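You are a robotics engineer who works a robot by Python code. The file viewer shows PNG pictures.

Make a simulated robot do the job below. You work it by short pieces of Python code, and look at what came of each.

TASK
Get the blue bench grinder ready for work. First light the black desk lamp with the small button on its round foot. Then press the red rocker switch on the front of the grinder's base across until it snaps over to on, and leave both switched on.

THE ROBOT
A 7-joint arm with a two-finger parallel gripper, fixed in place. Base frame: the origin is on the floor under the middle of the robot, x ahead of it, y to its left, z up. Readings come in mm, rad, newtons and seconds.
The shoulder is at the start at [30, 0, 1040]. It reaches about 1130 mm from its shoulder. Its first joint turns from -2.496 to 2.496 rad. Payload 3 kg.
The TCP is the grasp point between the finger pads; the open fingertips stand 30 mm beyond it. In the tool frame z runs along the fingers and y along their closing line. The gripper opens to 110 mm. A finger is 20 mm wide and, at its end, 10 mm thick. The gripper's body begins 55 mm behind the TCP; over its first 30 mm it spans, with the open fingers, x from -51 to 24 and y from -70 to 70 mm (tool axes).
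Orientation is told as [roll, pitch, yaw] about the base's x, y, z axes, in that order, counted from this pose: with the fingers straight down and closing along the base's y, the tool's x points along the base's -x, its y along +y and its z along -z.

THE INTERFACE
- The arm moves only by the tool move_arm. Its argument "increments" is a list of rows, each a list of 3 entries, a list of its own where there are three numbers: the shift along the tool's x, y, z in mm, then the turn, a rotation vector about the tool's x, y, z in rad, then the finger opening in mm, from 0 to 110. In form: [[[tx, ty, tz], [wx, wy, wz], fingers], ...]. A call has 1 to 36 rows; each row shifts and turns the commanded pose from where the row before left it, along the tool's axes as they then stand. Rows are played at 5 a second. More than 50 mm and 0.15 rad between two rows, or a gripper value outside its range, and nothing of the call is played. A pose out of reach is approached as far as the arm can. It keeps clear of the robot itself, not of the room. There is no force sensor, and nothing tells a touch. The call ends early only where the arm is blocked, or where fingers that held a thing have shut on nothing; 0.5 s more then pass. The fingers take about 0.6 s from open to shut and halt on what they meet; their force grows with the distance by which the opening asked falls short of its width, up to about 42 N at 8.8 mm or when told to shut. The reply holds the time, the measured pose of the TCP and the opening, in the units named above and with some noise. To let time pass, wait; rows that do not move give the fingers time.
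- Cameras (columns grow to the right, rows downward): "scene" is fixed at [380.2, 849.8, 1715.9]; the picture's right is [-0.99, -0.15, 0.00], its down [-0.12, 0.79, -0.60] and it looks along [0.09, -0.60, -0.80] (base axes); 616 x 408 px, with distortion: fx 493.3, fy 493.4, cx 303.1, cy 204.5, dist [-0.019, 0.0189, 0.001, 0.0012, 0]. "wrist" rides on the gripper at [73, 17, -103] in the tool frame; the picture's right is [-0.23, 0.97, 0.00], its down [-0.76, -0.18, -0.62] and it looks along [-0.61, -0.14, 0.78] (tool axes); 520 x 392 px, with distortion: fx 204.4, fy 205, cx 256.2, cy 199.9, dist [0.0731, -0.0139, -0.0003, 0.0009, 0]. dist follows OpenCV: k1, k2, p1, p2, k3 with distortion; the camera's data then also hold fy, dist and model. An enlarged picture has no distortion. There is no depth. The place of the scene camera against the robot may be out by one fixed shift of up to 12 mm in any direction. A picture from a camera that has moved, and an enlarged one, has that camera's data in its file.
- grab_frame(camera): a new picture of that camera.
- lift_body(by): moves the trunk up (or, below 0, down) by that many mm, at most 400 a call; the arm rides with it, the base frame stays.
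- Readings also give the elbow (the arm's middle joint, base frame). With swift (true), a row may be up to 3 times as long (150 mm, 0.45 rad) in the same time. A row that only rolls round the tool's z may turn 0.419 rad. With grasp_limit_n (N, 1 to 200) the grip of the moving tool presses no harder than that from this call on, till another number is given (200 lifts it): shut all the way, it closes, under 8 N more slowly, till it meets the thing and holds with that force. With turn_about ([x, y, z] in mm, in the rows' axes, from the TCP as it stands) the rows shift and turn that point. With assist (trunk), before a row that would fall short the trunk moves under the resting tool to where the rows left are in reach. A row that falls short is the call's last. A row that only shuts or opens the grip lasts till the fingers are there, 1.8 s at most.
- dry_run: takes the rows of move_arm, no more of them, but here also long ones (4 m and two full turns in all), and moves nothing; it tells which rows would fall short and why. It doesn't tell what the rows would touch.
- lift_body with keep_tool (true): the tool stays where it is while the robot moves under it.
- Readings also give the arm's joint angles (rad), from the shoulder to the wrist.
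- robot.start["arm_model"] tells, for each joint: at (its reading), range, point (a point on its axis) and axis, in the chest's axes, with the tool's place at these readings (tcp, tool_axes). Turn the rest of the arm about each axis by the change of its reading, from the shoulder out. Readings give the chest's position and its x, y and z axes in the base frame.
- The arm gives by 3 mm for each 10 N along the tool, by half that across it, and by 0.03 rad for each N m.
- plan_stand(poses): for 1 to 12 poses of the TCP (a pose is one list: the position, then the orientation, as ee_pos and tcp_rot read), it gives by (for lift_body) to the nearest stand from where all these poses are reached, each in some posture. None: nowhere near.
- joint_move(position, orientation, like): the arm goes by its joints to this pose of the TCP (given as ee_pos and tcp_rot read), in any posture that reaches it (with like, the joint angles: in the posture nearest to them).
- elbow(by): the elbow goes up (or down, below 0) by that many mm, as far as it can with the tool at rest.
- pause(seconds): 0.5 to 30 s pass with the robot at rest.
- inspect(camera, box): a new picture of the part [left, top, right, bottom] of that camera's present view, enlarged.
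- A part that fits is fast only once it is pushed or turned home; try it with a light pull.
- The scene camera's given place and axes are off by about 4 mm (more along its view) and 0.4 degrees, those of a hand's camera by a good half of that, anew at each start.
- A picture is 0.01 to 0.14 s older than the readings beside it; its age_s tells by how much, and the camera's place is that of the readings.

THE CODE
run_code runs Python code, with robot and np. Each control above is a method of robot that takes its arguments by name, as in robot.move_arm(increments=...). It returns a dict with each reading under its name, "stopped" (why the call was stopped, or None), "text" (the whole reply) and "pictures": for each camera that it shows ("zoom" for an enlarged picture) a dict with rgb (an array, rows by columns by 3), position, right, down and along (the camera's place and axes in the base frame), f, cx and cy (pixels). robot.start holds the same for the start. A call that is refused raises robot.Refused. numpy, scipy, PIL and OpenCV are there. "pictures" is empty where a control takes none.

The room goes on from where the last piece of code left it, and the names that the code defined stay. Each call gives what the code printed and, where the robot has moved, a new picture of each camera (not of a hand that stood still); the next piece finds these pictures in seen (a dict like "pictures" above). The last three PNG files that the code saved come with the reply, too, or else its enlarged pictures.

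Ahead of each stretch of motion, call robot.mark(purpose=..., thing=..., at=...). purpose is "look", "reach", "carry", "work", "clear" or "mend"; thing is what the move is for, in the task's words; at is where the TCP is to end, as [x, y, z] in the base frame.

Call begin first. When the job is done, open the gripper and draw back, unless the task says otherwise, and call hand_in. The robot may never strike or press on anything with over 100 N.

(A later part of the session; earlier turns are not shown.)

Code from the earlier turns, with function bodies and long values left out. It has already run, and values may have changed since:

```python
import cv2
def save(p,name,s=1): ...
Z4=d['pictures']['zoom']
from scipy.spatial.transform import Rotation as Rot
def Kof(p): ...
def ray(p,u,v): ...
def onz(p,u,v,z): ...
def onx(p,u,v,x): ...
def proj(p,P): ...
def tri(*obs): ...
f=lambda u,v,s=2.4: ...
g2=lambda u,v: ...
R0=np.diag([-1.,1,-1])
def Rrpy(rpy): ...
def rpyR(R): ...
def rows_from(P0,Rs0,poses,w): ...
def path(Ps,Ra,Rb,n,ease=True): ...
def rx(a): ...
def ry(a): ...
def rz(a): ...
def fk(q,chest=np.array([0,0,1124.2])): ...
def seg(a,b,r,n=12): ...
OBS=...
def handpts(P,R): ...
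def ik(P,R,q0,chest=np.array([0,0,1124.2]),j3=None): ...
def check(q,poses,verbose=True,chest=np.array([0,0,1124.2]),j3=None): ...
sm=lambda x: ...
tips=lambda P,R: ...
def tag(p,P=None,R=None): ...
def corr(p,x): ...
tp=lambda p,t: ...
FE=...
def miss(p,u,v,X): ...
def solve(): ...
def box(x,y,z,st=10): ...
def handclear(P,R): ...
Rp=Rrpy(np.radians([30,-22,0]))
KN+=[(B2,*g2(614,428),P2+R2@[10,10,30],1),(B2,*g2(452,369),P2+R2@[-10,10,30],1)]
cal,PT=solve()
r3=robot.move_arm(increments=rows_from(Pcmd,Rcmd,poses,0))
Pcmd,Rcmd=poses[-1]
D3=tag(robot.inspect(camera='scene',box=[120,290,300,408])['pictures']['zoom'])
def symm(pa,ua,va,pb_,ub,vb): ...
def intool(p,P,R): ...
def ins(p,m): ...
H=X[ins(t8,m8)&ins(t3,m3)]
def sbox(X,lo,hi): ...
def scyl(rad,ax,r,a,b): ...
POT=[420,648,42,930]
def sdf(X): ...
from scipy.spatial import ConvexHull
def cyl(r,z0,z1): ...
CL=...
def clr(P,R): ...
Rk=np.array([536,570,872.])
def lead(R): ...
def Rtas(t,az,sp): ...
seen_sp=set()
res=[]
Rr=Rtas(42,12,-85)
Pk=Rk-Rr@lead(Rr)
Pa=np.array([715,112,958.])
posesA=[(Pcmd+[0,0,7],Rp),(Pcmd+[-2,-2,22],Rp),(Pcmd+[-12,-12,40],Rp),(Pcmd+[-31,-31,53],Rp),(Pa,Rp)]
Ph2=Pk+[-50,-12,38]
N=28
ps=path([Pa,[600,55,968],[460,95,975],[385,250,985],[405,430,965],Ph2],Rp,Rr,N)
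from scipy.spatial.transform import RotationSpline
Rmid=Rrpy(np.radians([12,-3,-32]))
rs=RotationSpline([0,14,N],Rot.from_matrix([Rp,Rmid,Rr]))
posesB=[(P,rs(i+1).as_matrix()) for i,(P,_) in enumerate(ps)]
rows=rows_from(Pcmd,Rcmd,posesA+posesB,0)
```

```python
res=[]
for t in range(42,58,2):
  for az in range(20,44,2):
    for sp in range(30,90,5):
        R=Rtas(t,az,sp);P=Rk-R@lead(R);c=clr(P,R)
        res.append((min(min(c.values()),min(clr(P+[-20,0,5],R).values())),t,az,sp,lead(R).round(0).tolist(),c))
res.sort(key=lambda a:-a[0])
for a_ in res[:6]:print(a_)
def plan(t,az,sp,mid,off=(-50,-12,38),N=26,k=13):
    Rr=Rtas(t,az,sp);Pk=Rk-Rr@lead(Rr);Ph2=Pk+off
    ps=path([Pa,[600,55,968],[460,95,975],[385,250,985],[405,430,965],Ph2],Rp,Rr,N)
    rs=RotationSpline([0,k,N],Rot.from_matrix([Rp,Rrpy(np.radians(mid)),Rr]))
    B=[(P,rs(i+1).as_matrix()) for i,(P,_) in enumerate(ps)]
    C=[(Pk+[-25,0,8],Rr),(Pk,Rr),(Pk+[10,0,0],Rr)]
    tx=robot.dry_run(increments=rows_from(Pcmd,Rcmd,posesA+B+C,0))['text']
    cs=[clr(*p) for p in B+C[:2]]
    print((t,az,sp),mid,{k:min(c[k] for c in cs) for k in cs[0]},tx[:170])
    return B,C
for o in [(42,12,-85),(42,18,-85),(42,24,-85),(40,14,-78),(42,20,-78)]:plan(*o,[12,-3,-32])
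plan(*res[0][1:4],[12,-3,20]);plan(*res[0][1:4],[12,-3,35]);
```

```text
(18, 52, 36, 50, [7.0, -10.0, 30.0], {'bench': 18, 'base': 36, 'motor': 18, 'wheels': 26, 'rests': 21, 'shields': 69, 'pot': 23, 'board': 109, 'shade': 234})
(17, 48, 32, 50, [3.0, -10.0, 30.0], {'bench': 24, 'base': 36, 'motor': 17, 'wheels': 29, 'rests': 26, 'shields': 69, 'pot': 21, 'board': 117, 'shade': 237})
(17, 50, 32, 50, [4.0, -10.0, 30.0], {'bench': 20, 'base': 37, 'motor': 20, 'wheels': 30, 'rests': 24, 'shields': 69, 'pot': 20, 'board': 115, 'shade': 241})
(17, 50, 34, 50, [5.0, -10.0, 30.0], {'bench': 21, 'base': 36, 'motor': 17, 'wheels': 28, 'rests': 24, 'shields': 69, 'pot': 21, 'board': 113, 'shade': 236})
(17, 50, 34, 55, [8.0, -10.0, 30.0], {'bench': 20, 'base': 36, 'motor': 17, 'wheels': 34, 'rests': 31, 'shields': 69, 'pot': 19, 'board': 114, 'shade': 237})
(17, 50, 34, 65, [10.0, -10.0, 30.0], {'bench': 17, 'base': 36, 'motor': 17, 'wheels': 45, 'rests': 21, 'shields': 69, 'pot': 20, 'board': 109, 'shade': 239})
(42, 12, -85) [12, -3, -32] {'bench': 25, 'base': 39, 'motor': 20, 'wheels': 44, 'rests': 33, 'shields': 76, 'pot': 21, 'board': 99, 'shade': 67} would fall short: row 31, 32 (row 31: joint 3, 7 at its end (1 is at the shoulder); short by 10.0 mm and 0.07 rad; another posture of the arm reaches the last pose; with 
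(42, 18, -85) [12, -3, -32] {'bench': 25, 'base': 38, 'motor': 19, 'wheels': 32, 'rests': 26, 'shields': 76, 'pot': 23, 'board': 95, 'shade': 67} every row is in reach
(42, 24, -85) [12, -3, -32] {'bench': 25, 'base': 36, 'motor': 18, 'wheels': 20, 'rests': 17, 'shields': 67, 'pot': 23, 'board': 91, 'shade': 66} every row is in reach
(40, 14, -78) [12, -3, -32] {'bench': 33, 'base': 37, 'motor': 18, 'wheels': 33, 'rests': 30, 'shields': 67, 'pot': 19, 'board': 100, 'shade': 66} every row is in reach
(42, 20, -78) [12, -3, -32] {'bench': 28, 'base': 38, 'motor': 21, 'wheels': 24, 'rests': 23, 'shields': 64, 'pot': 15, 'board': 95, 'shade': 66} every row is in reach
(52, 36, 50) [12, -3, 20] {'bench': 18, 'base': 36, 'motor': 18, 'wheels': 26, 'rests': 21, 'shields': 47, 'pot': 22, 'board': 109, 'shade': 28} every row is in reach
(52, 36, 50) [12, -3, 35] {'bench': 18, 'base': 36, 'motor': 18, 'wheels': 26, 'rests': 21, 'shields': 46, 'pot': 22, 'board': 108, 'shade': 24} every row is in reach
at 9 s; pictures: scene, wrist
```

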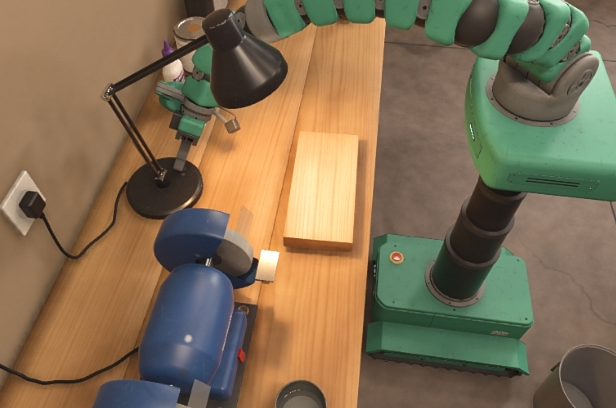

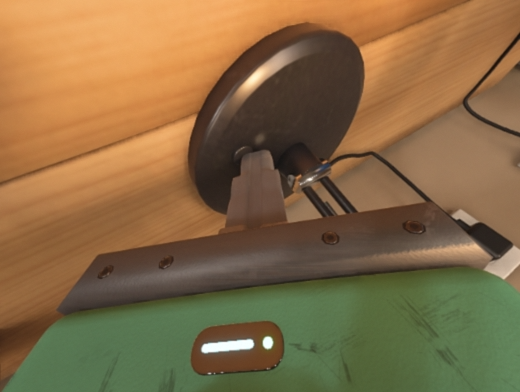

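```python
posesB,posesC=plan(41,17,-82,[12,-3,-30])
for j3 in(0.62,0.3):check(r3['joint angles'],posesA+posesB+posesC[:2],False,chest=np.array([0,0,1117.]),j3=j3)
robot.mark(purpose='clear',thing='button on the foot of the black desk lamp',at=Pa.tolist())
r4=robot.move_arm(increments=rows_from(Pcmd,Rcmd,posesA,0));print(r4['text'])
Pcmd,Rcmd=posesA[-1];print(Pcmd)
```

```text
(41, 17, -82) [12, -3, -30] {'bench': 29, 'base': 37, 'motor': 18, 'wheels': 30, 'rests': 26, 'shields': 71, 'pot': 22, 'board': 96, 'shade': 64} every row is in reach
j3 0.62 min {'shade': 44, 'rods': 17, 'wheelA': 49, 'wheelB': 51, 'rest': 9} err 0.165 q [-1.88  0.45  0.62  0.17 -1.07  0.15  2.59]
j3 0.3 min {'shade': 75, 'rods': 17, 'wheelA': 49, 'wheelB': 51, 'rest': 9} err 0.502 q [-1.37  0.4   0.3   0.3  -1.63  0.16  3.  ]
clock: 10.9
ee_pos: [716.1, 111.1, 959.3]
tcp_rot: [0.527, -0.38, 0.001]
width: 0.0
joint angles: [-0.52, 0.325, 0.49, 0.279, 0.222, 0.234, -0.667]
elbow: [457.6, -33.7, 1307.7]
joints allow a turn about the tool's z of: [3.84, -2.269]
trunk travel left (down, up): [-412.0, 78.0]
chest position: [0.8, 0.9, 1117.2]
chest axes: [[1.0, 0.0, -0.0005], [0.0, 1.0, 0.0], [0.0005, 0.0, 1.0]]
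[715. 112. 958.]
at 11 s; pictures: scene, wrist
```

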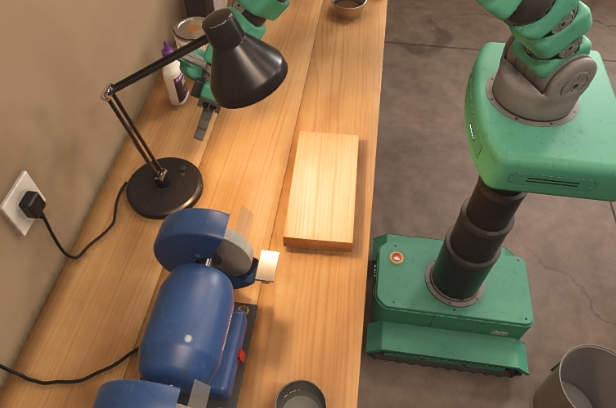

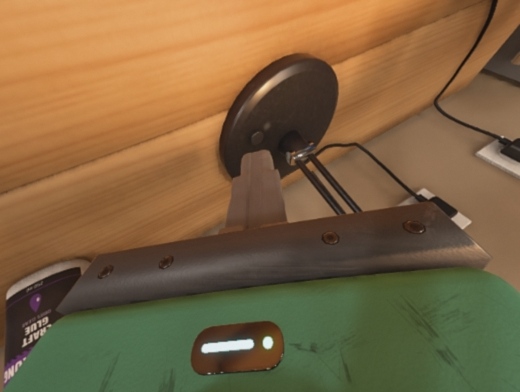

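```python
ch=np.array([0,0,1117.])
for j3 in (0.62,0.4):
    q=r4['joint angles']
    for P,R in posesB+posesC[:2]:
        q,e_=ik(P,R,q,ch,j3);pts=fk(q,ch)[2][:-1];pts=np.r_[pts,(pts[1:]+pts[:-1])/2]
        a_={k:int(v.min()-55) for k,v in sdf(pts).items()};h_=clr(P,R)
        print(j3,P.round(0),q.round(2),round(e_,2),'arm',min(a_.items(),key=lambda x:x[1]),'hand',min(h_.items(),key=lambda x:x[1]))
print(robot.dry_run(increments=rows_from(Pcmd,Rcmd,posesB+posesC,0))['text'])
```

```text
0.62 [705. 105. 959.] [-0.71  0.31  0.62  0.24 -0.01  0.26 -0.52] 0.0 arm ('shade', 100) hand ('shade', 97)
0.62 [685.  92. 961.] [-0.65  0.28  0.62  0.28 -0.21  0.23 -0.36] 0.0 arm ('shade', 100) hand ('shade', 94)
0.62 [657.  75. 964.] [-0.55  0.24  0.62  0.33 -0.46  0.2  -0.14] 0.0 arm ('shade', 101) hand ('shade', 92)
0.62 [628.  62. 966.] [-0.47  0.22  0.62  0.37 -0.72  0.19  0.13] 0.0 arm ('shade', 103) hand ('shade', 93)
0.62 [598.  55. 968.] [-0.39  0.2   0.62  0.42 -0.98  0.19  0.41] 0.0 arm ('shade', 103) hand ('shade', 92)
0.62 [566.  53. 970.] [-0.32  0.18  0.62  0.46 -1.23  0.2   0.69] 0.0 arm ('shade', 101) hand ('shade', 90)
0.62 [533.  58. 971.] [-0.26  0.17  0.62  0.5  -1.43  0.21  0.95] 0.0 arm ('shade', 98) hand ('shade', 86)
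0.62 [502.  69. 972.] [-0.22  0.16  0.62  0.54 -1.59  0.23  1.18] 0.0 arm ('shade', 94) hand ('shade', 82)
0.62 [473.  85. 974.] [-0.21  0.15  0.62  0.57 -1.7   0.25  1.39] 0.0 arm ('shade', 90) hand ('shade', 79)
0.62 [448. 106. 976.] [-0.22  0.14  0.62  0.6  -1.78  0.27  1.58] 0.0 arm ('shade', 86) hand ('shade', 78)
0.62 [427. 131. 978.] [-0.27  0.14  0.62  0.61 -1.83  0.29  1.75] 0.0 arm ('shade', 82) hand ('shade', 78)
0.62 [411. 159. 981.] [-0.34  0.13  0.62  0.62 -1.85  0.3   1.91] 0.0 arm ('shade', 81) hand ('shade', 80)
0.62 [399. 189. 983.] [-0.44  0.13  0.62  0.62 -1.87  0.3   2.06] 0.0 arm ('shade', 81) hand ('shade', 70)
0.62 [390. 221. 984.] [-0.54  0.13  0.62  0.62 -1.89  0.31  2.2 ] 0.0 arm ('shade', 86) hand ('shade', 64)
0.62 [385. 253. 985.] [-0.66  0.13  0.62  0.61 -1.91  0.31  2.34] 0.0 arm ('shade', 94) hand ('shade', 64)
0.62 [383. 286. 984.] [-0.77  0.13  0.62  0.59 -1.93  0.31  2.46] 0.0 arm ('shade', 104) hand ('shade', 69)
0.62 [383. 318. 982.] [-0.88  0.14  0.62  0.57 -1.96  0.31  2.58] 0.0 arm ('shade', 117) hand ('shade', 78)
0.62 [387. 350. 979.] [-0.99  0.15  0.62  0.55 -1.99  0.31  2.69] 0.0 arm ('shade', 131) hand ('shade', 91)
0.62 [392. 381. 975.] [-1.1   0.16  0.62  0.53 -2.02  0.3   2.79] 0.0 arm ('shields', 136) hand ('wheels', 94)
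0.62 [400. 412. 969.] [-1.21  0.17  0.62  0.5  -2.05  0.3   2.88] 0.0 arm ('shields', 128) hand ('wheels', 88)
0.62 [409. 442. 962.] [-1.32  0.19  0.62  0.47 -2.07  0.29  2.97] 0.0 arm ('shields', 124) hand ('wheels', 80)
0.62 [419. 471. 954.] [-1.42  0.21  0.62  0.44 -2.07  0.27  3.  ] 0.04 arm ('rests', 117) hand ('rests', 73)
0.62 [431. 499. 945.] [-1.53  0.24  0.62  0.39 -2.05  0.26  3.  ] 0.09 arm ('rests', 105) hand ('rests', 67)
0.62 [443. 527. 936.] [-1.65  0.27  0.62  0.35 -1.97  0.24  3.  ] 0.11 arm ('rests', 97) hand ('rests', 60)
0.62 [452. 548. 929.] [-1.74  0.3   0.62  0.3  -1.88  0.22  3.  ] 0.12 arm ('pot', 84) hand ('pot', 58)
0.62 [457. 558. 925.] [-1.8   0.32  0.62  0.28 -1.85  0.21  3.  ] 0.16 arm ('pot', 73) hand ('pot', 48)
0.62 [482. 570. 895.] [-1.87  0.4   0.62  0.21 -1.44  0.16  2.88] 0.0 arm ('pot', 38) hand ('pot', 27)
0.62 [507. 570. 887.] [-1.88  0.45  0.62  0.17 -1.07  0.15  2.59] 0.0 arm ('pot', 30) hand ('motor', 18)
0.4 [705. 105. 959.] [-0.39  0.32  0.4   0.32  0.27  0.2  -0.61] 0.0 arm ('shade', 101) hand ('shade', 97)
0.4 [685.  92. 961.] [-0.35  0.3   0.4   0.35  0.15  0.18 -0.49] 0.0 arm ('shade', 100) hand ('shade', 94)
0.4 [657.  75. 964.] [-0.3   0.27  0.4   0.38 -0.01  0.16 -0.33] 0.0 arm ('shade', 101) hand ('shade', 92)
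0.4 [628.  62. 966.] [-0.25  0.25  0.4   0.42 -0.22  0.14 -0.12] 0.0 arm ('shade', 103) hand ('shade', 93)
0.4 [598.  55. 968.] [-0.2   0.23  0.4   0.45 -0.46  0.13  0.15] 0.0 arm ('shade', 103) hand ('shade', 92)
0.4 [566.  53. 970.] [-0.17  0.21  0.4   0.49 -0.73  0.12  0.47] 0.0 arm ('shade', 101) hand ('shade', 90)
0.4 [533.  58. 971.] [-0.15  0.19  0.4   0.52 -1.01  0.12  0.81] 0.0 arm ('shade', 98) hand ('shade', 86)
0.4 [502.  69. 972.] [-0.15  0.18  0.4   0.55 -1.25  0.13  1.12] 0.0 arm ('shade', 94) hand ('shade', 82)
0.4 [473.  85. 974.] [-0.16  0.16  0.4   0.58 -1.43  0.14  1.4 ] 0.0 arm ('shade', 90) hand ('shade', 79)
0.4 [448. 106. 976.] [-0.2   0.15  0.4   0.6  -1.54  0.16  1.62] 0.0 arm ('shade', 86) hand ('shade', 78)
0.4 [427. 131. 978.] [-0.26  0.14  0.4   0.61 -1.61  0.17  1.82] 0.0 arm ('shade', 82) hand ('shade', 78)
0.4 [411. 159. 981.] [-0.35  0.14  0.4   0.62 -1.64  0.18  1.99] 0.0 arm ('shade', 81) hand ('shade', 80)
0.4 [399. 189. 983.] [-0.44  0.13  0.4   0.62 -1.67  0.19  2.15] 0.0 arm ('shade', 81) hand ('shade', 70)
0.4 [390. 221. 984.] [-0.54  0.13  0.4   0.61 -1.69  0.19  2.3 ] 0.0 arm ('shade', 86) hand ('shade', 64)
0.4 [385. 253. 985.] [-0.65  0.14  0.4   0.6  -1.71  0.2   2.44] 0.0 arm ('shade', 94) hand ('shade', 64)
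0.4 [383. 286. 984.] [-0.75  0.14  0.4   0.59 -1.74  0.2   2.58] 0.0 arm ('shade', 104) hand ('shade', 69)
0.4 [383. 318. 982.] [-0.84  0.15  0.4   0.58 -1.78  0.21  2.72] 0.0 arm ('shade', 117) hand ('shade', 78)
0.4 [387. 350. 979.] [-0.93  0.17  0.4   0.56 -1.82  0.21  2.84] 0.0 arm ('shade', 132) hand ('shade', 91)
0.4 [392. 381. 975.] [-1.02  0.18  0.4   0.54 -1.86  0.21  2.96] 0.0 arm ('shields', 136) hand ('wheels', 94)
0.4 [400. 412. 969.] [-1.1   0.2   0.4   0.52 -1.89  0.21  3.  ] 0.07 arm ('shields', 128) hand ('wheels', 88)
0.4 [409. 442. 962.] [-1.18  0.22  0.4   0.49 -1.91  0.22  3.  ] 0.16 arm ('shields', 124) hand ('wheels', 80)
0.4 [419. 471. 954.] [-1.26  0.24  0.4   0.46 -1.93  0.22  3.  ] 0.24 arm ('rests', 117) hand ('rests', 73)
0.4 [431. 499. 945.] [-1.33  0.27  0.4   0.43 -1.92  0.21  3.  ] 0.29 arm ('rests', 105) hand ('rests', 67)
0.4 [443. 527. 936.] [-1.4   0.29  0.4   0.4  -1.88  0.21  3.  ] 0.33 arm ('rests', 97) hand ('rests', 60)
0.4 [452. 548. 929.] [-1.46  0.32  0.4   0.37 -1.84  0.21  3.  ] 0.36 arm ('pot', 84) hand ('pot', 58)
0.4 [457. 558. 925.] [-1.5   0.33  0.4   0.35 -1.85  0.21  3.  ] 0.43 arm ('pot', 73) hand ('pot', 48)
0.4 [482. 570. 895.] [-1.51  0.38  0.4   0.31 -1.72  0.18  3.  ] 0.32 arm ('pot', 38) hand ('pot', 27)
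0.4 [507. 570. 887.] [-1.5   0.4   0.4   0.28 -1.62  0.16  3.  ] 0.21 arm ('pot', 30) hand ('motor', 18)
every row is in reach
at 11 s; pictures: scene, wrist
```

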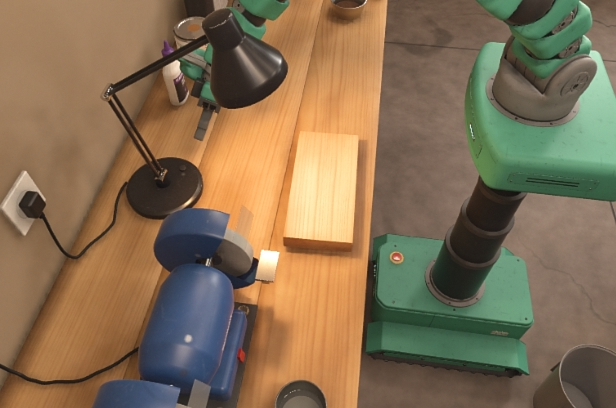

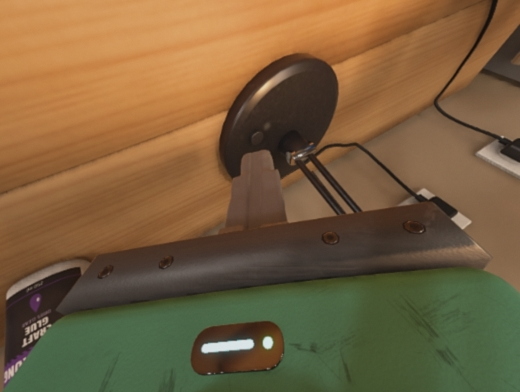

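```python
Rr=Rtas(41,17,-81);Pk=Rk-Rr@lead(Rr);print(clr(Pk,Rr))
Rh=Rtas(36,17,-78);Ph2=Pk+[-38,-12,30];N=26
ps=path([Pa,[600,55,968],[460,95,970],[388,250,970],[412,430,950],Ph2],Rp,Rh,N)
rs=RotationSpline([0,12,18,N],Rot.from_matrix([Rp,Rrpy(np.radians([10,-2,-28])),Rrpy(np.radians([13,-2,-44])),Rh]))
posesB=[(P,rs(i+1).as_matrix()) for i,(P,_) in enumerate(ps)]
posesC=[(Pk+[-15,0,3],Rr),(Pk,Rr),(Pk+[10,0,0],Rr)]
for j3 in (0.6,):
    q=r4['joint angles']
    for P,R in posesB+posesC[:2]:
        q,e_=ik(P,R,q,ch,j3);pts=fk(q,ch)[2][:-1];pts=np.r_[pts,(pts[1:]+pts[:-1])/2]
        a_={k:int(v.min()-55) for k,v in sdf(pts).items()};h_=clr(P,R)
        print(j3,P.round(0),q.round(2),round(e_,2),'arm',min(a_.items(),key=lambda x:x[1]),'hand',min(h_.items(),key=lambda x:x[1]))
print(robot.dry_run(increments=rows_from(Pcmd,Rcmd,posesB+posesC,0))['text'])
```

```text
{'bench': 30, 'base': 37, 'motor': 18, 'wheels': 30, 'rests': 26, 'shields': 69, 'pot': 20, 'board': 145, 'shade': 243}
0.6 [706. 105. 959.] [-0.68  0.31  0.6   0.25 -0.    0.25 -0.51] 0.0 arm ('shade', 99) hand ('shade', 97)
0.6 [685.  92. 961.] [-0.62  0.28  0.6   0.29 -0.2   0.22 -0.35] 0.0 arm ('shade', 99) hand ('shade', 93)
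0.6 [657.  75. 964.] [-0.54  0.25  0.6   0.33 -0.44  0.2  -0.12] 0.0 arm ('shade', 100) hand ('shade', 91)
0.6 [628.  62. 966.] [-0.46  0.22  0.6   0.37 -0.7   0.19  0.14] 0.0 arm ('shade', 101) hand ('shade', 91)
0.6 [598.  55. 968.] [-0.38  0.2   0.6   0.42 -0.95  0.19  0.41] 0.0 arm ('shade', 101) hand ('shade', 91)
0.6 [566.  53. 969.] [-0.32  0.18  0.6   0.46 -1.19  0.2   0.69] 0.0 arm ('shade', 98) hand ('shade', 90)
0.6 [534.  58. 970.] [-0.27  0.17  0.6   0.5  -1.39  0.21  0.95] 0.0 arm ('shade', 95) hand ('shade', 86)
0.6 [502.  69. 970.] [-0.23  0.16  0.6   0.54 -1.55  0.23  1.18] 0.0 arm ('shade', 91) hand ('shade', 83)
0.6 [473.  85. 970.] [-0.23  0.15  0.6   0.57 -1.66  0.25  1.39] 0.0 arm ('shade', 87) hand ('shade', 80)
0.6 [448. 106. 970.] [-0.25  0.15  0.6   0.59 -1.73  0.26  1.58] 0.0 arm ('shade', 82) hand ('shade', 79)
0.6 [428. 131. 971.] [-0.31  0.14  0.6   0.6  -1.77  0.28  1.75] 0.0 arm ('shade', 77) hand ('shade', 79)
0.6 [412. 159. 971.] [-0.39  0.14  0.6   0.61 -1.78  0.29  1.9 ] 0.0 arm ('shade', 74) hand ('shade', 75)
0.6 [400. 190. 971.] [-0.49  0.14  0.6   0.6  -1.78  0.29  2.03] 0.0 arm ('shade', 73) hand ('shade', 69)
0.6 [392. 222. 971.] [-0.6   0.14  0.6   0.59 -1.77  0.3   2.15] 0.0 arm ('shade', 75) hand ('shade', 63)
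0.6 [388. 254. 970.] [-0.71  0.14  0.6   0.58 -1.76  0.3   2.26] 0.0 arm ('shade', 80) hand ('shade', 61)
0.6 [386. 287. 968.] [-0.83  0.15  0.6   0.56 -1.74  0.29  2.35] 0.0 arm ('shade', 88) hand ('shade', 65)
0.6 [388. 319. 966.] [-0.94  0.16  0.6   0.53 -1.74  0.29  2.43] 0.0 arm ('shade', 98) hand ('shade', 73)
0.6 [392. 350. 962.] [-1.05  0.16  0.6   0.51 -1.73  0.28  2.5 ] 0.0 arm ('shade', 111) hand ('wheels', 84)
0.6 [398. 382. 958.] [-1.15  0.18  0.6   0.48 -1.73  0.27  2.57] 0.0 arm ('shields', 114) hand ('wheels', 72)
0.6 [406. 412. 953.] [-1.25  0.19  0.6   0.45 -1.74  0.27  2.63] 0.0 arm ('shields', 106) hand ('wheels', 64)
0.6 [416. 442. 948.] [-1.35  0.21  0.6   0.42 -1.74  0.25  2.68] 0.0 arm ('shields', 102) hand ('wheels', 57)
0.6 [428. 471. 941.] [-1.45  0.23  0.6   0.39 -1.72  0.24  2.72] 0.0 arm ('rests', 96) hand ('wheels', 55)
0.6 [440. 499. 934.] [-1.55  0.26  0.6   0.35 -1.67  0.23  2.74] 0.0 arm ('rests', 86) hand ('rests', 49)
0.6 [453. 527. 926.] [-1.66  0.29  0.6   0.3  -1.57  0.21  2.72] 0.0 arm ('rests', 79) hand ('rests', 43)
0.6 [464. 548. 920.] [-1.74  0.33  0.6   0.26 -1.48  0.2   2.71] 0.0 arm ('pot', 78) hand ('rests', 47)
0.6 [469. 558. 917.] [-1.78  0.35  0.6   0.25 -1.49  0.2   2.79] 0.0 arm ('pot', 67) hand ('pot', 46)
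0.6 [492. 570. 890.] [-1.83  0.41  0.6   0.21 -1.39  0.16  2.84] 0.0 arm ('pot', 33) hand ('pot', 23)
0.6 [507. 570. 887.] [-1.84  0.44  0.6   0.19 -1.19  0.15  2.68] 0.0 arm ('pot', 30) hand ('motor', 18)
every row is in reach
at 11 s; pictures: scene, wrist
```

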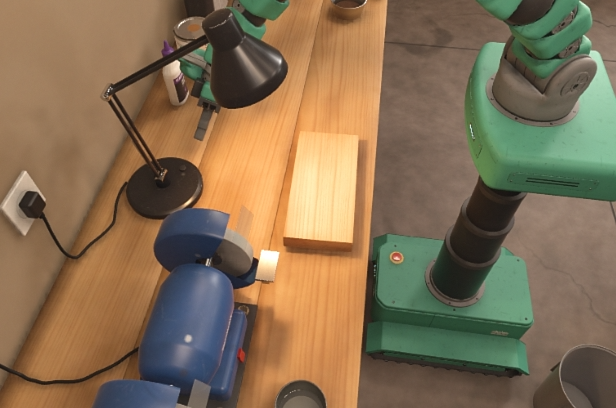

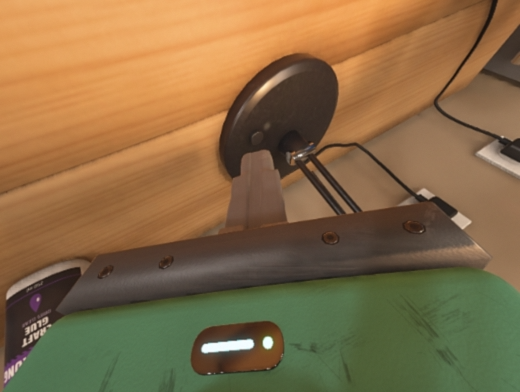

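```python
robot.mark(purpose='reach',thing='red rocker switch of the bench grinder',at=Ph2.tolist())
r5=robot.move_arm(increments=rows_from(Pcmd,Rcmd,posesB,0));print(r5['text'])
Pcmd,Rcmd=posesB[-1];print(Pcmd,rpyR(Rcmd))
```

```text
clock: 16.7
ee_pos: [468.0, 557.3, 917.3]
tcp_rot: [0.614, -0.12, -1.103]
width: 0.0
joint angles: [-0.293, 0.347, -0.627, 0.236, -0.157, 0.201, 2.742]
elbow: [236.5, 362.6, 1264.6]
joints allow a turn about the tool's z of: [0.175, -6.109]
trunk travel left (down, up): [-412.0, 78.0]
chest position: [0.9, 1.0, 1116.6]
chest axes: [[1.0, 0.0, -0.0006], [0.0, 1.0, -0.0001], [0.0006, 0.0001, 1.0]]
[468.53  557.586 917.147] [ 0.618 -0.123 -1.104]
at 17 s; pictures: scene, wrist
```

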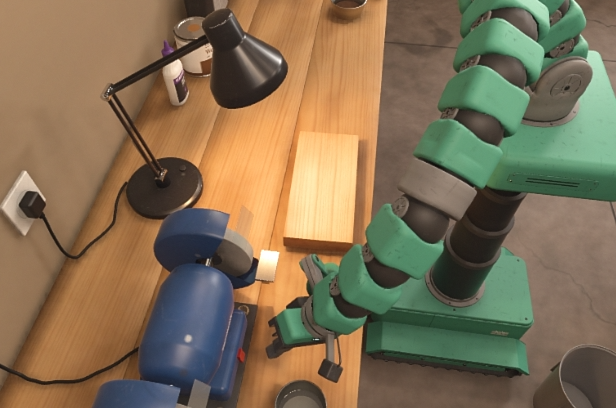

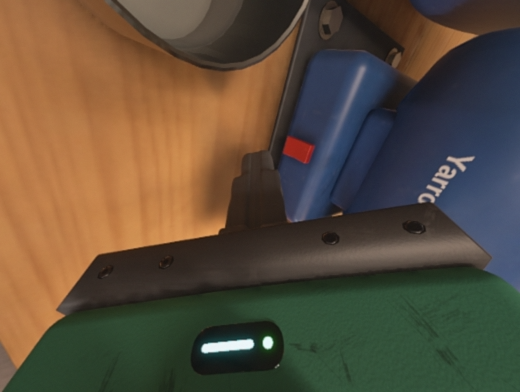

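```python
P5=np.array(r5['ee_pos']);R5=Rrpy(r5['tcp_rot'])
W5=tag(seen['wrist'],P5,R5);S5=tag(seen['scene'])
E1=tag(robot.inspect(camera='wrist',box=[260,120,340,180])['pictures']['zoom'],P5,R5);save(E1,'e1.png',2)
E2=tag(robot.inspect(camera='scene',box=[200,235,400,408])['pictures']['zoom']);save(E2,'e2.png',2)
im=cv2.resize(W5['rgb'],None,fx=2.5,fy=2.5,interpolation=cv2.INTER_CUBIC)
cw=corr(W5,cal)
for z,cy_,col in((905,645,(255,0,0)),(920,649,(0,255,0)),(935,652.5,(0,0,255))):
    rr=41*(1716-z)/811
    for u,v in proj(cw,[[420+rr*np.cos(a),cy_+rr*np.sin(a),z] for a in np.linspace(-3.1,0.3,30)]):
        if abs(u)<2000 and abs(v)<2000:cv2.circle(im,(int(u*2.5+.75),int(v*2.5+.75)),2,col,-1)
save(im,'w5.png')
```

```text
at 17 s; pictures: e1.png, e2.png, w5.png
```

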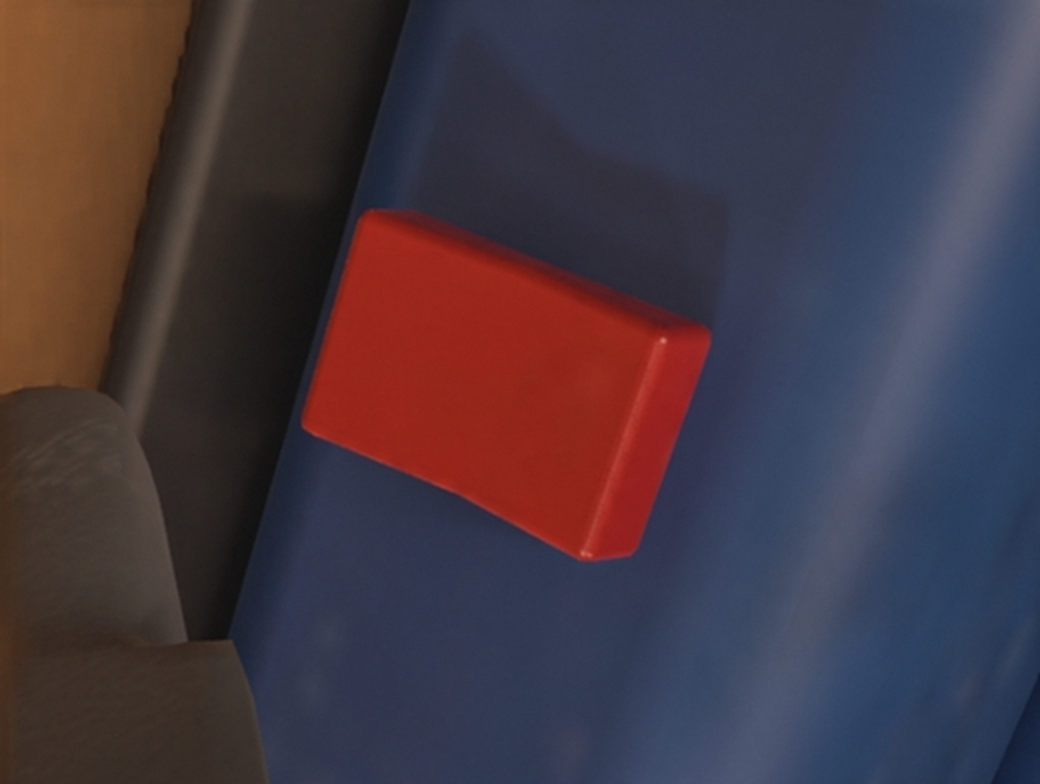

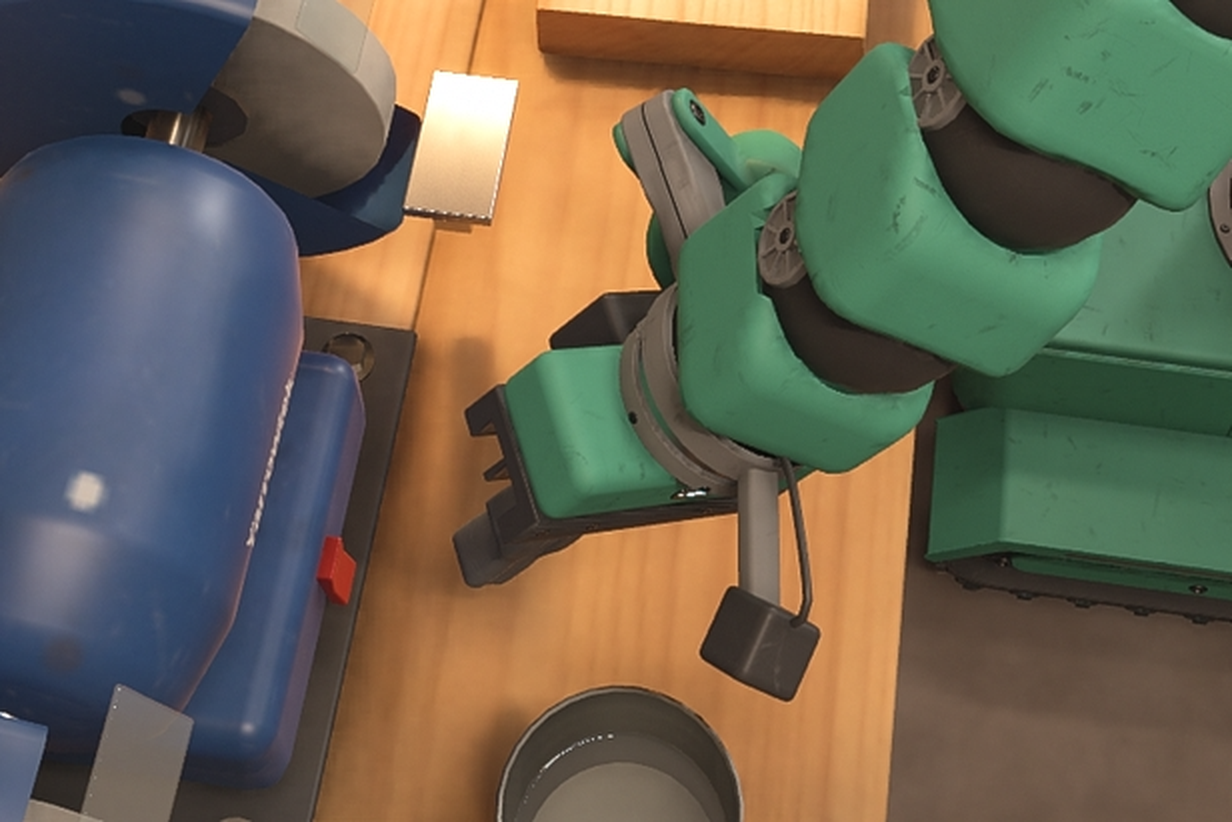

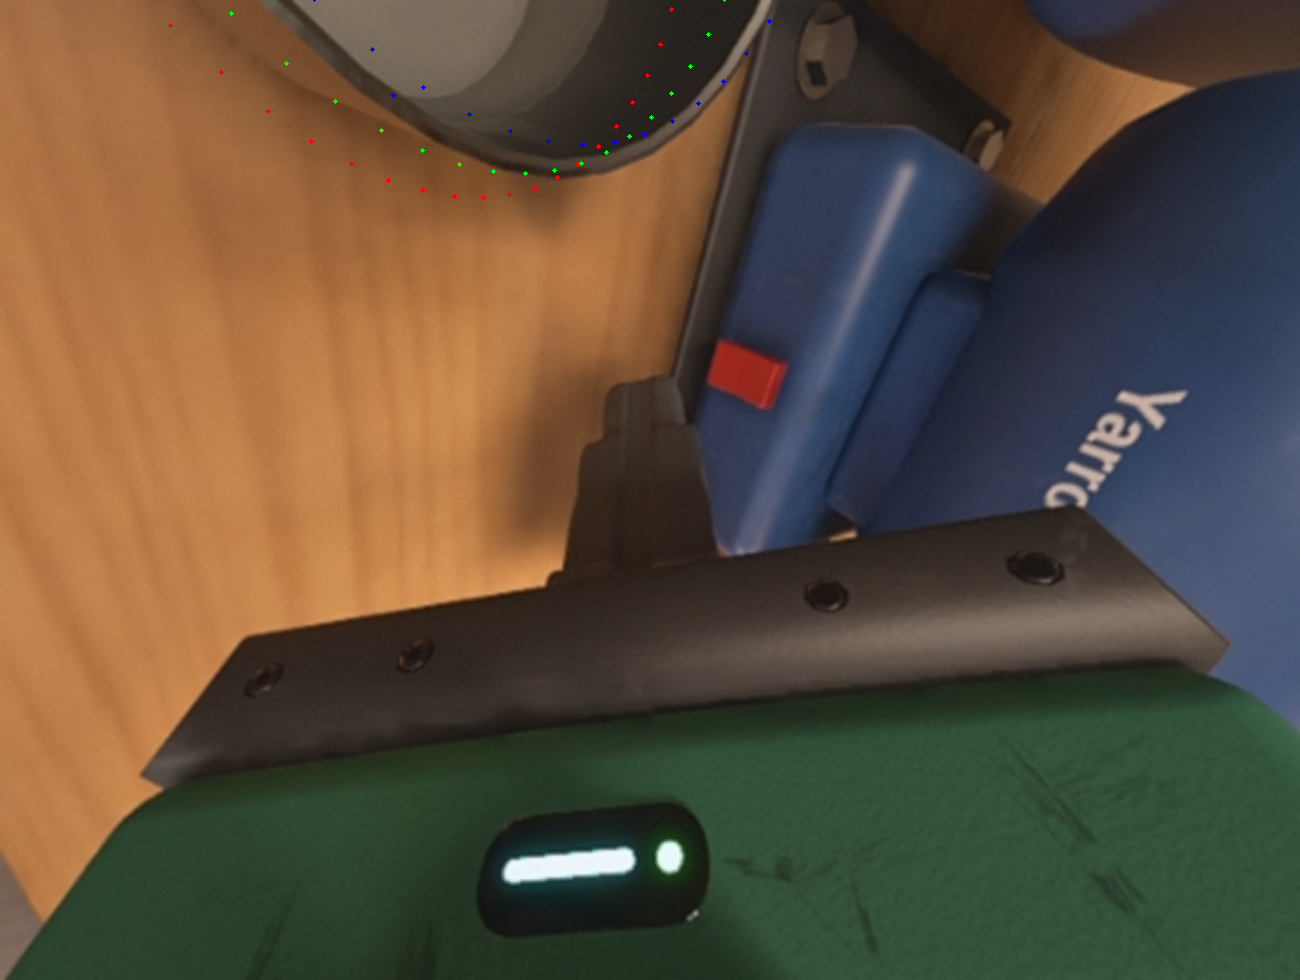

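```python
for n,a_,b_ in[('bf+',(580,560),(365,211)),('bf-',(618,385),(303,428)),('tf+',(509,449),(662,340)),('tf-',(548,277),(586,555)),('tb+',(449,449),(711,331)),('tb-',(490,268),(635,553))]:
    FE[n]=[(Z4,*g2(*a_),.9),(E1,*g2(*b_),.9)]
FE['boltB']=[(D3,*g2(678,843),2),(W5,*f(836,42,2.5),2)]
cal,PT=solve()
POT[:]=[421,651,41,934]
F1=tag(robot.inspect(camera='scene',box=[230,330,300,377])['pictures']['zoom'])
im=cv2.resize(F1['rgb'],None,fx=2,fy=2,interpolation=cv2.INTER_CUBIC)
for u,v in proj(corr(F1,cal),tips(P5,R5)):cv2.circle(im,(int(u*2+.5),int(v*2+.5)),4,(0,255,255),-1)
save(im,'f1.png')
bf=(PT['bf+']+PT['bf-'])/2;tf=(PT['tf+']+PT['tf-'])/2;print(bf,tf)
for o in [(41,17,-81),(40,14,-80),(40,12,-80),(42,12,-84),(38,17,-78)]:
    R=Rtas(*o);P=np.array([537,bf[1],bf[2]+4])-R@lead(R)
    print(o,clr(P,R),[ik(P+[dx,0,0],R,r5['joint angles'],ch,-0.627)[0].round(2) for dx in(-15,0)]);print(tips(P,R).round(1).tolist())
```

```text
cal [ 2.26   0.635 -2.719  0.005 -0.003  0.001 -3.874 -1.789  1.345  0.001 -0.004 -0.   ] cost 8.780148701321552
[0.5 1.2 2.  1.1 1.1 1.8 0.5 0.7 1.3 0.1 1.1 1.1 0.3 0.2 0.7 0.4 0.1 0.1 0.2 0.2 0.  0.  0.1 0.1 0.2 0.2 0.  0.  0.2 0.2 0.  0.  0.4 0.4]
button [762.7 164.3 874.6] [0.6 0.5 0.7]
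board [378.5  10.8 879.7] [2.  6.1 5.3]
estop [195.5 -74.4 225.1] [ 3.5 15.9 23.4]
bf+ [530.  577.5 873.5] [2.2 1.  2.5]
bf- [530.1 562.3 873.4] [2.2 1.1 2.5]
tf+ [533.6 576.9 897.4] [2.2 1.  2.1]
tf- [533.7 562.4 897.3] [2.2 1.1 2.1]
tb+ [538.6 577.6 897.2] [2.2 1.  2. ]
tb- [538.6 562.4 897.4] [2.1 1.1 2. ]
boltB [552.6 662.2 864.4] [2.9 1.6 3.5]
[530.072 569.864 873.439] [533.641 569.645 897.332]
(41, 17, -81) {'bench': 35, 'base': 38, 'motor': 18, 'wheels': 30, 'rests': 29, 'shields': 65, 'pot': 22, 'board': 147, 'shade': 240} [array([-0.23,  0.41, -0.63,  0.2 , -0.56,  0.23,  3.  ]), array([-0.19,  0.43, -0.63,  0.18, -0.6 ,  0.24,  3.  ])]
[[529.0, 588.0, 875.4], [515.7, 580.6, 862.4], [523.7, 562.4, 864.5], [537.0, 569.8, 877.5]]
(40, 14, -80) {'bench': 38, 'base': 38, 'motor': 17, 'wheels': 34, 'rests': 33, 'shields': 66, 'pot': 22, 'board': 152, 'shade': 243} [array([-0.21,  0.43, -0.63,  0.18, -0.56,  0.26,  3.  ]), array([-0.17,  0.45, -0.63,  0.16, -0.6 ,  0.28,  2.97])]
[[529.7, 588.2, 875.2], [515.9, 581.2, 862.6], [523.3, 562.7, 864.8], [537.1, 569.7, 877.5]]
(40, 12, -80) {'bench': 38, 'base': 38, 'motor': 17, 'wheels': 38, 'rests': 36, 'shields': 68, 'pot': 22, 'board': 155, 'shade': 246} [array([-0.21,  0.44, -0.63,  0.16, -0.58,  0.28,  3.  ]), array([-0.17,  0.46, -0.63,  0.14, -0.62,  0.3 ,  2.98])]
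[[530.4, 588.4, 875.2], [516.3, 581.8, 862.6], [523.0, 563.1, 864.8], [537.1, 569.7, 877.5]]
(42, 12, -84) {'bench': 31, 'base': 39, 'motor': 20, 'wheels': 43, 'rests': 37, 'shields': 79, 'pot': 24, 'board': 156, 'shade': 251} [array([-0.23,  0.44, -0.63,  0.17, -0.63,  0.28,  3.  ]), array([-0.18,  0.46, -0.63,  0.15, -0.67,  0.29,  3.  ])]
[[531.5, 588.6, 876.1], [517.4, 583.4, 862.8], [523.1, 564.3, 864.2], [537.1, 569.4, 877.5]]
(38, 17, -78) {'bench': 42, 'base': 36, 'motor': 14, 'wheels': 25, 'rests': 22, 'shields': 53, 'pot': 24, 'board': 146, 'shade': 236} [array([-0.2 ,  0.42, -0.63,  0.18, -0.47,  0.24,  2.87]), array([-0.16,  0.44, -0.63,  0.16, -0.51,  0.26,  2.83])]
[[528.2, 587.6, 874.9], [514.6, 579.1, 862.8], [523.5, 561.3, 865.4], [537.0, 569.8, 877.4]]
at 17 s; pictures: f1.png
```

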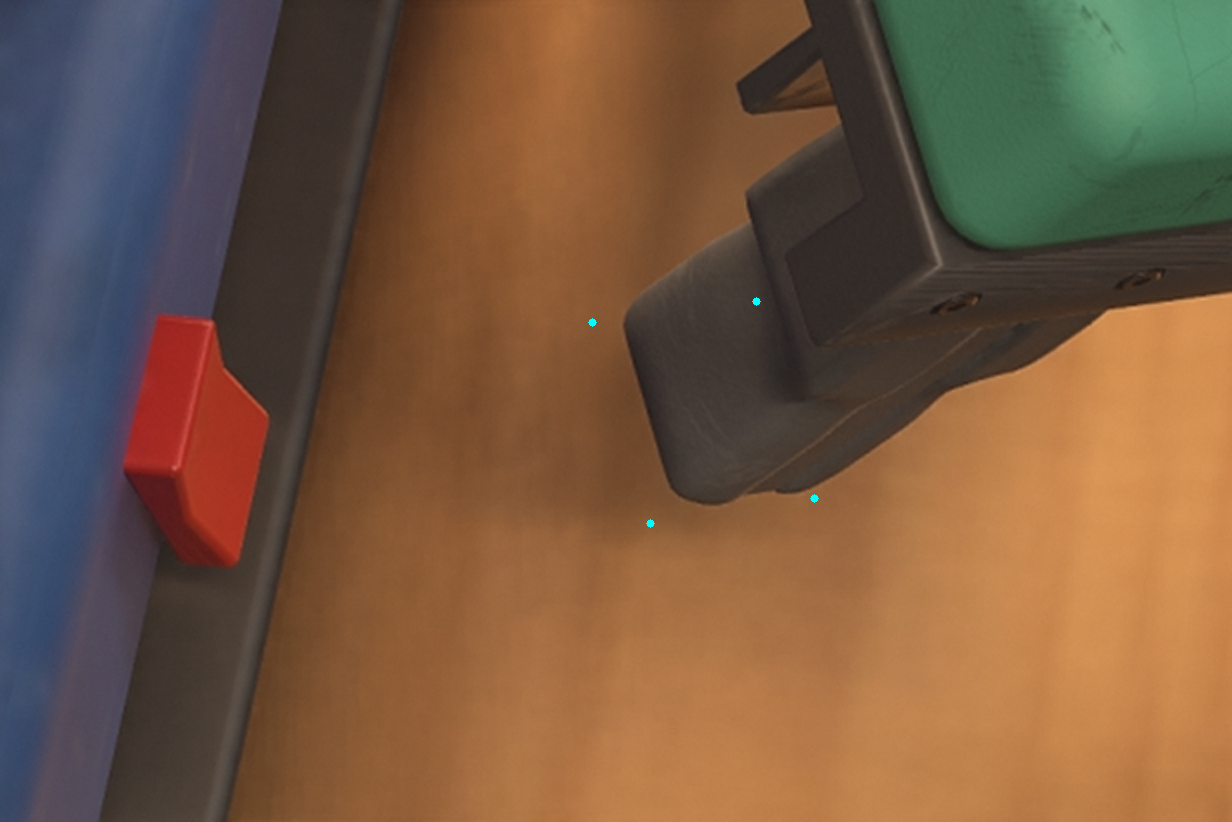

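```python
KN.append((F1,*g2(756,495),P5+R5@[10,0,30],.7))
cal,PT=solve()
bf=(PT['bf+']+PT['bf-'])/2;tf=(PT['tf+']+PT['tf-'])/2;print(bf,tf)
# motor: tangent rays in the x-z plane
L=[]
for p,u,v in[(D3,*g2(745,270)),(D3,*g2(195,200)),(W5,*f(925,400,2.5))]:
    o,r_=ray(corr(p,cal),u,v);d_=r_[[0,2]]/np.linalg.norm(r_[[0,2]]);n_=np.array([d_[1],-d_[0]])
    if n_@(np.array([616,968])-o[[0,2]])<0:n_=-n_
    L.append((np.r_[n_,-1],n_@o[[0,2]]))
print('motor x,z,r',np.linalg.solve([l[0] for l in L],[l[1] for l in L]))
Rr=Rtas(39.5,16,-78);tipk=np.array([-9,9,29.5])
K=np.array([bf[0]+1.1,bf[1]-0.5,bf[2]+4.5]);Pk=K-Rr@tipk;print(K,Pk,clr(Pk+[6,0,0],Rr))
posesC=path([Pcmd,Pk+[-20,-4,10],Pk+[-8,0,0]],Rcmd,Rr,5)
ex=[(Pk+[d_,0,0],Rr) for d_ in(0,4,8)]
print(robot.dry_run(increments=rows_from(Pcmd,Rcmd,posesC+ex,0))['text'])
for P,R in posesC+ex:print(P.round(1),ik(P,R,r5['joint angles'],ch,-0.627),min(clr(P,R).items(),key=lambda x:x[1]))
```

```text
cal [ 5.401  2.129 -3.206  0.005 -0.002 -0.003 -3.805 -1.801  1.377  0.001 -0.004 -0.001] cost 10.8666223382158
[0.9 1.2 2.  1.  1.  1.8 0.3 0.9 1.4 0.2 0.9 1.  0.2 1.4 0.4 0.9 0.2 0.1 0.1 0.1 0.1 0.2 0.2 0.4 0.4 0.5 0.5 0.4 0.4 0.5 0.5 0.3 0.3 0.6 0.6]
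button [762.6 164.3 874.7] [0.6 0.5 0.7]
board [378.1  12.3 880.1] [2.  6.  5.3]
estop [195.1 -70.3 229.8] [ 3.4 15.4 22.9]
bf+ [532.1 577.3 871.5] [1.3 0.9 1.9]
bf- [532.1 562.  871.5] [1.3 1.  1.9]
tf+ [535.6 576.8 895.8] [1.3 0.9 1.6]
tf- [535.6 562.2 895.8] [1.3 0.9 1.6]
tb+ [540.6 577.5 895.7] [1.3 0.9 1.6]
tb- [540.5 562.2 896. ] [1.3 0.9 1.6]
boltB [554.7 662.7 862.8] [2.4 1.5 3.3]
[532.09  569.631 871.511] [535.596 569.492 895.822]
motor x,z,r [610.681 980.998  62.172]
[533.19  569.131 876.011] [505.324 568.352 891.984] {'bench': 38, 'base': 34, 'motor': 13, 'wheels': 25, 'rests': 22, 'shields': 56, 'pot': 20, 'board': 146, 'shade': 238}
every row is in reach
[471.6 558.9 914.3] (array([-0.279,  0.357, -0.627,  0.229, -0.221,  0.205,  2.78 ]), np.float64(7.273074835165197e-05)) ('pot', 45)
[478.2 561.6 908.3] (array([-0.26 ,  0.373, -0.627,  0.218, -0.308,  0.214,  2.831]), np.float64(5.3828332305098234e-05)) ('pot', 39)
[487.1 565.  900.4] (array([-0.233,  0.396, -0.627,  0.202, -0.419,  0.228,  2.886]), np.float64(3.295832805912812e-05)) ('pot', 30)
[494.1 567.3 894.7] (array([-0.213,  0.414, -0.627,  0.19 , -0.498,  0.239,  2.918]), np.float64(4.925413684120416e-05)) ('pot', 23)
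[497.3 568.4 892. ] (array([-0.204,  0.423, -0.627,  0.184, -0.535,  0.245,  2.931]), np.float64(5.8386283838023655e-05)) ('pot', 20)
[505.3 568.4 892. ] (array([-0.18 ,  0.433, -0.627,  0.173, -0.555,  0.253,  2.91 ]), np.float64(7.028385416276403e-05)) ('motor', 19)
[509.3 568.4 892. ] (array([-0.168,  0.439, -0.627,  0.167, -0.566,  0.257,  2.9  ]), np.float64(7.742952919240652e-05)) ('motor', 15)
[513.3 568.4 892. ] (array([-0.157,  0.444, -0.627,  0.161, -0.577,  0.262,  2.888]), np.float64(8.547780002017446e-05)) ('motor', 11)
at 17 s; pictures: scene, wrist
```

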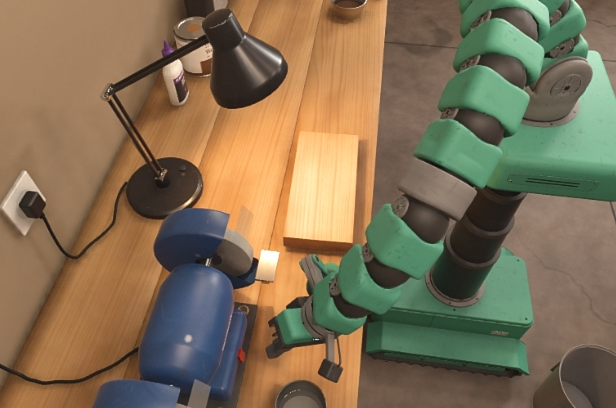

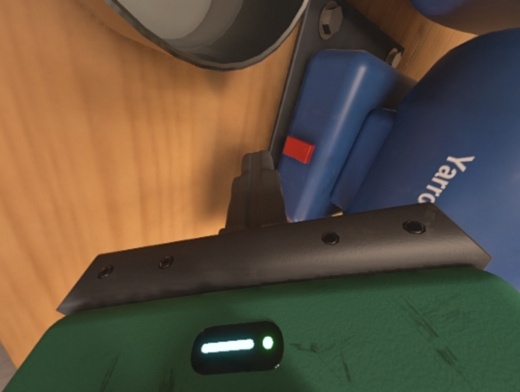

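```python
robot.mark(purpose='reach',thing='red rocker switch of the bench grinder',at=posesC[-1][0].tolist())
r6=robot.move_arm(increments=rows_from(Pcmd,Rcmd,posesC,0));print(r6['text'])
Pcmd,Rcmd=posesC[-1];print(Pcmd,rpyR(Rcmd))
P6=np.array(r6['ee_pos']);R6=Rrpy(r6['tcp_rot'])
G1=tag(robot.inspect(camera='wrist',box=[230,130,330,205])['pictures']['zoom'],P6,R6);save(G1,'g1.png',2)
G2=tag(robot.inspect(camera='scene',box=[220,330,290,377])['pictures']['zoom']);save(G2,'g2.png',2)
print({n:(proj(corr(G1,cal),PT[n])[0]*2).round(0).tolist() for n in('bf+','bf-','tf+','tf-','tb+','tb-')})
```

```text
clock: 18.2
ee_pos: [496.3, 567.5, 892.5]
tcp_rot: [0.673, -0.129, -1.13]
width: 0.0
joint angles: [-0.351, 0.4, -0.552, 0.23, -0.534, 0.206, 2.962]
elbow: [264.8, 373.7, 1239.4]
joints allow a turn about the tool's z of: [0.0, -6.283]
trunk travel left (down, up): [-412.0, 78.0]
chest position: [0.8, 0.9, 1116.5]
chest axes: [[1.0, 0.0, -0.0006], [0.0, 1.0, 0.0], [0.0006, 0.0, 1.0]]
[497.324 568.352 891.984] [ 0.679 -0.133 -1.129]
{'bf+': [485.0, 277.0], 'bf-': [438.0, 469.0], 'tf+': [770.0, 407.0], 'tf-': [707.0, 600.0], 'tb+': [815.0, 391.0], 'tb-': [752.0, 591.0]}
at 18 s; pictures: scene, wrist, g1.png, g2.png
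```

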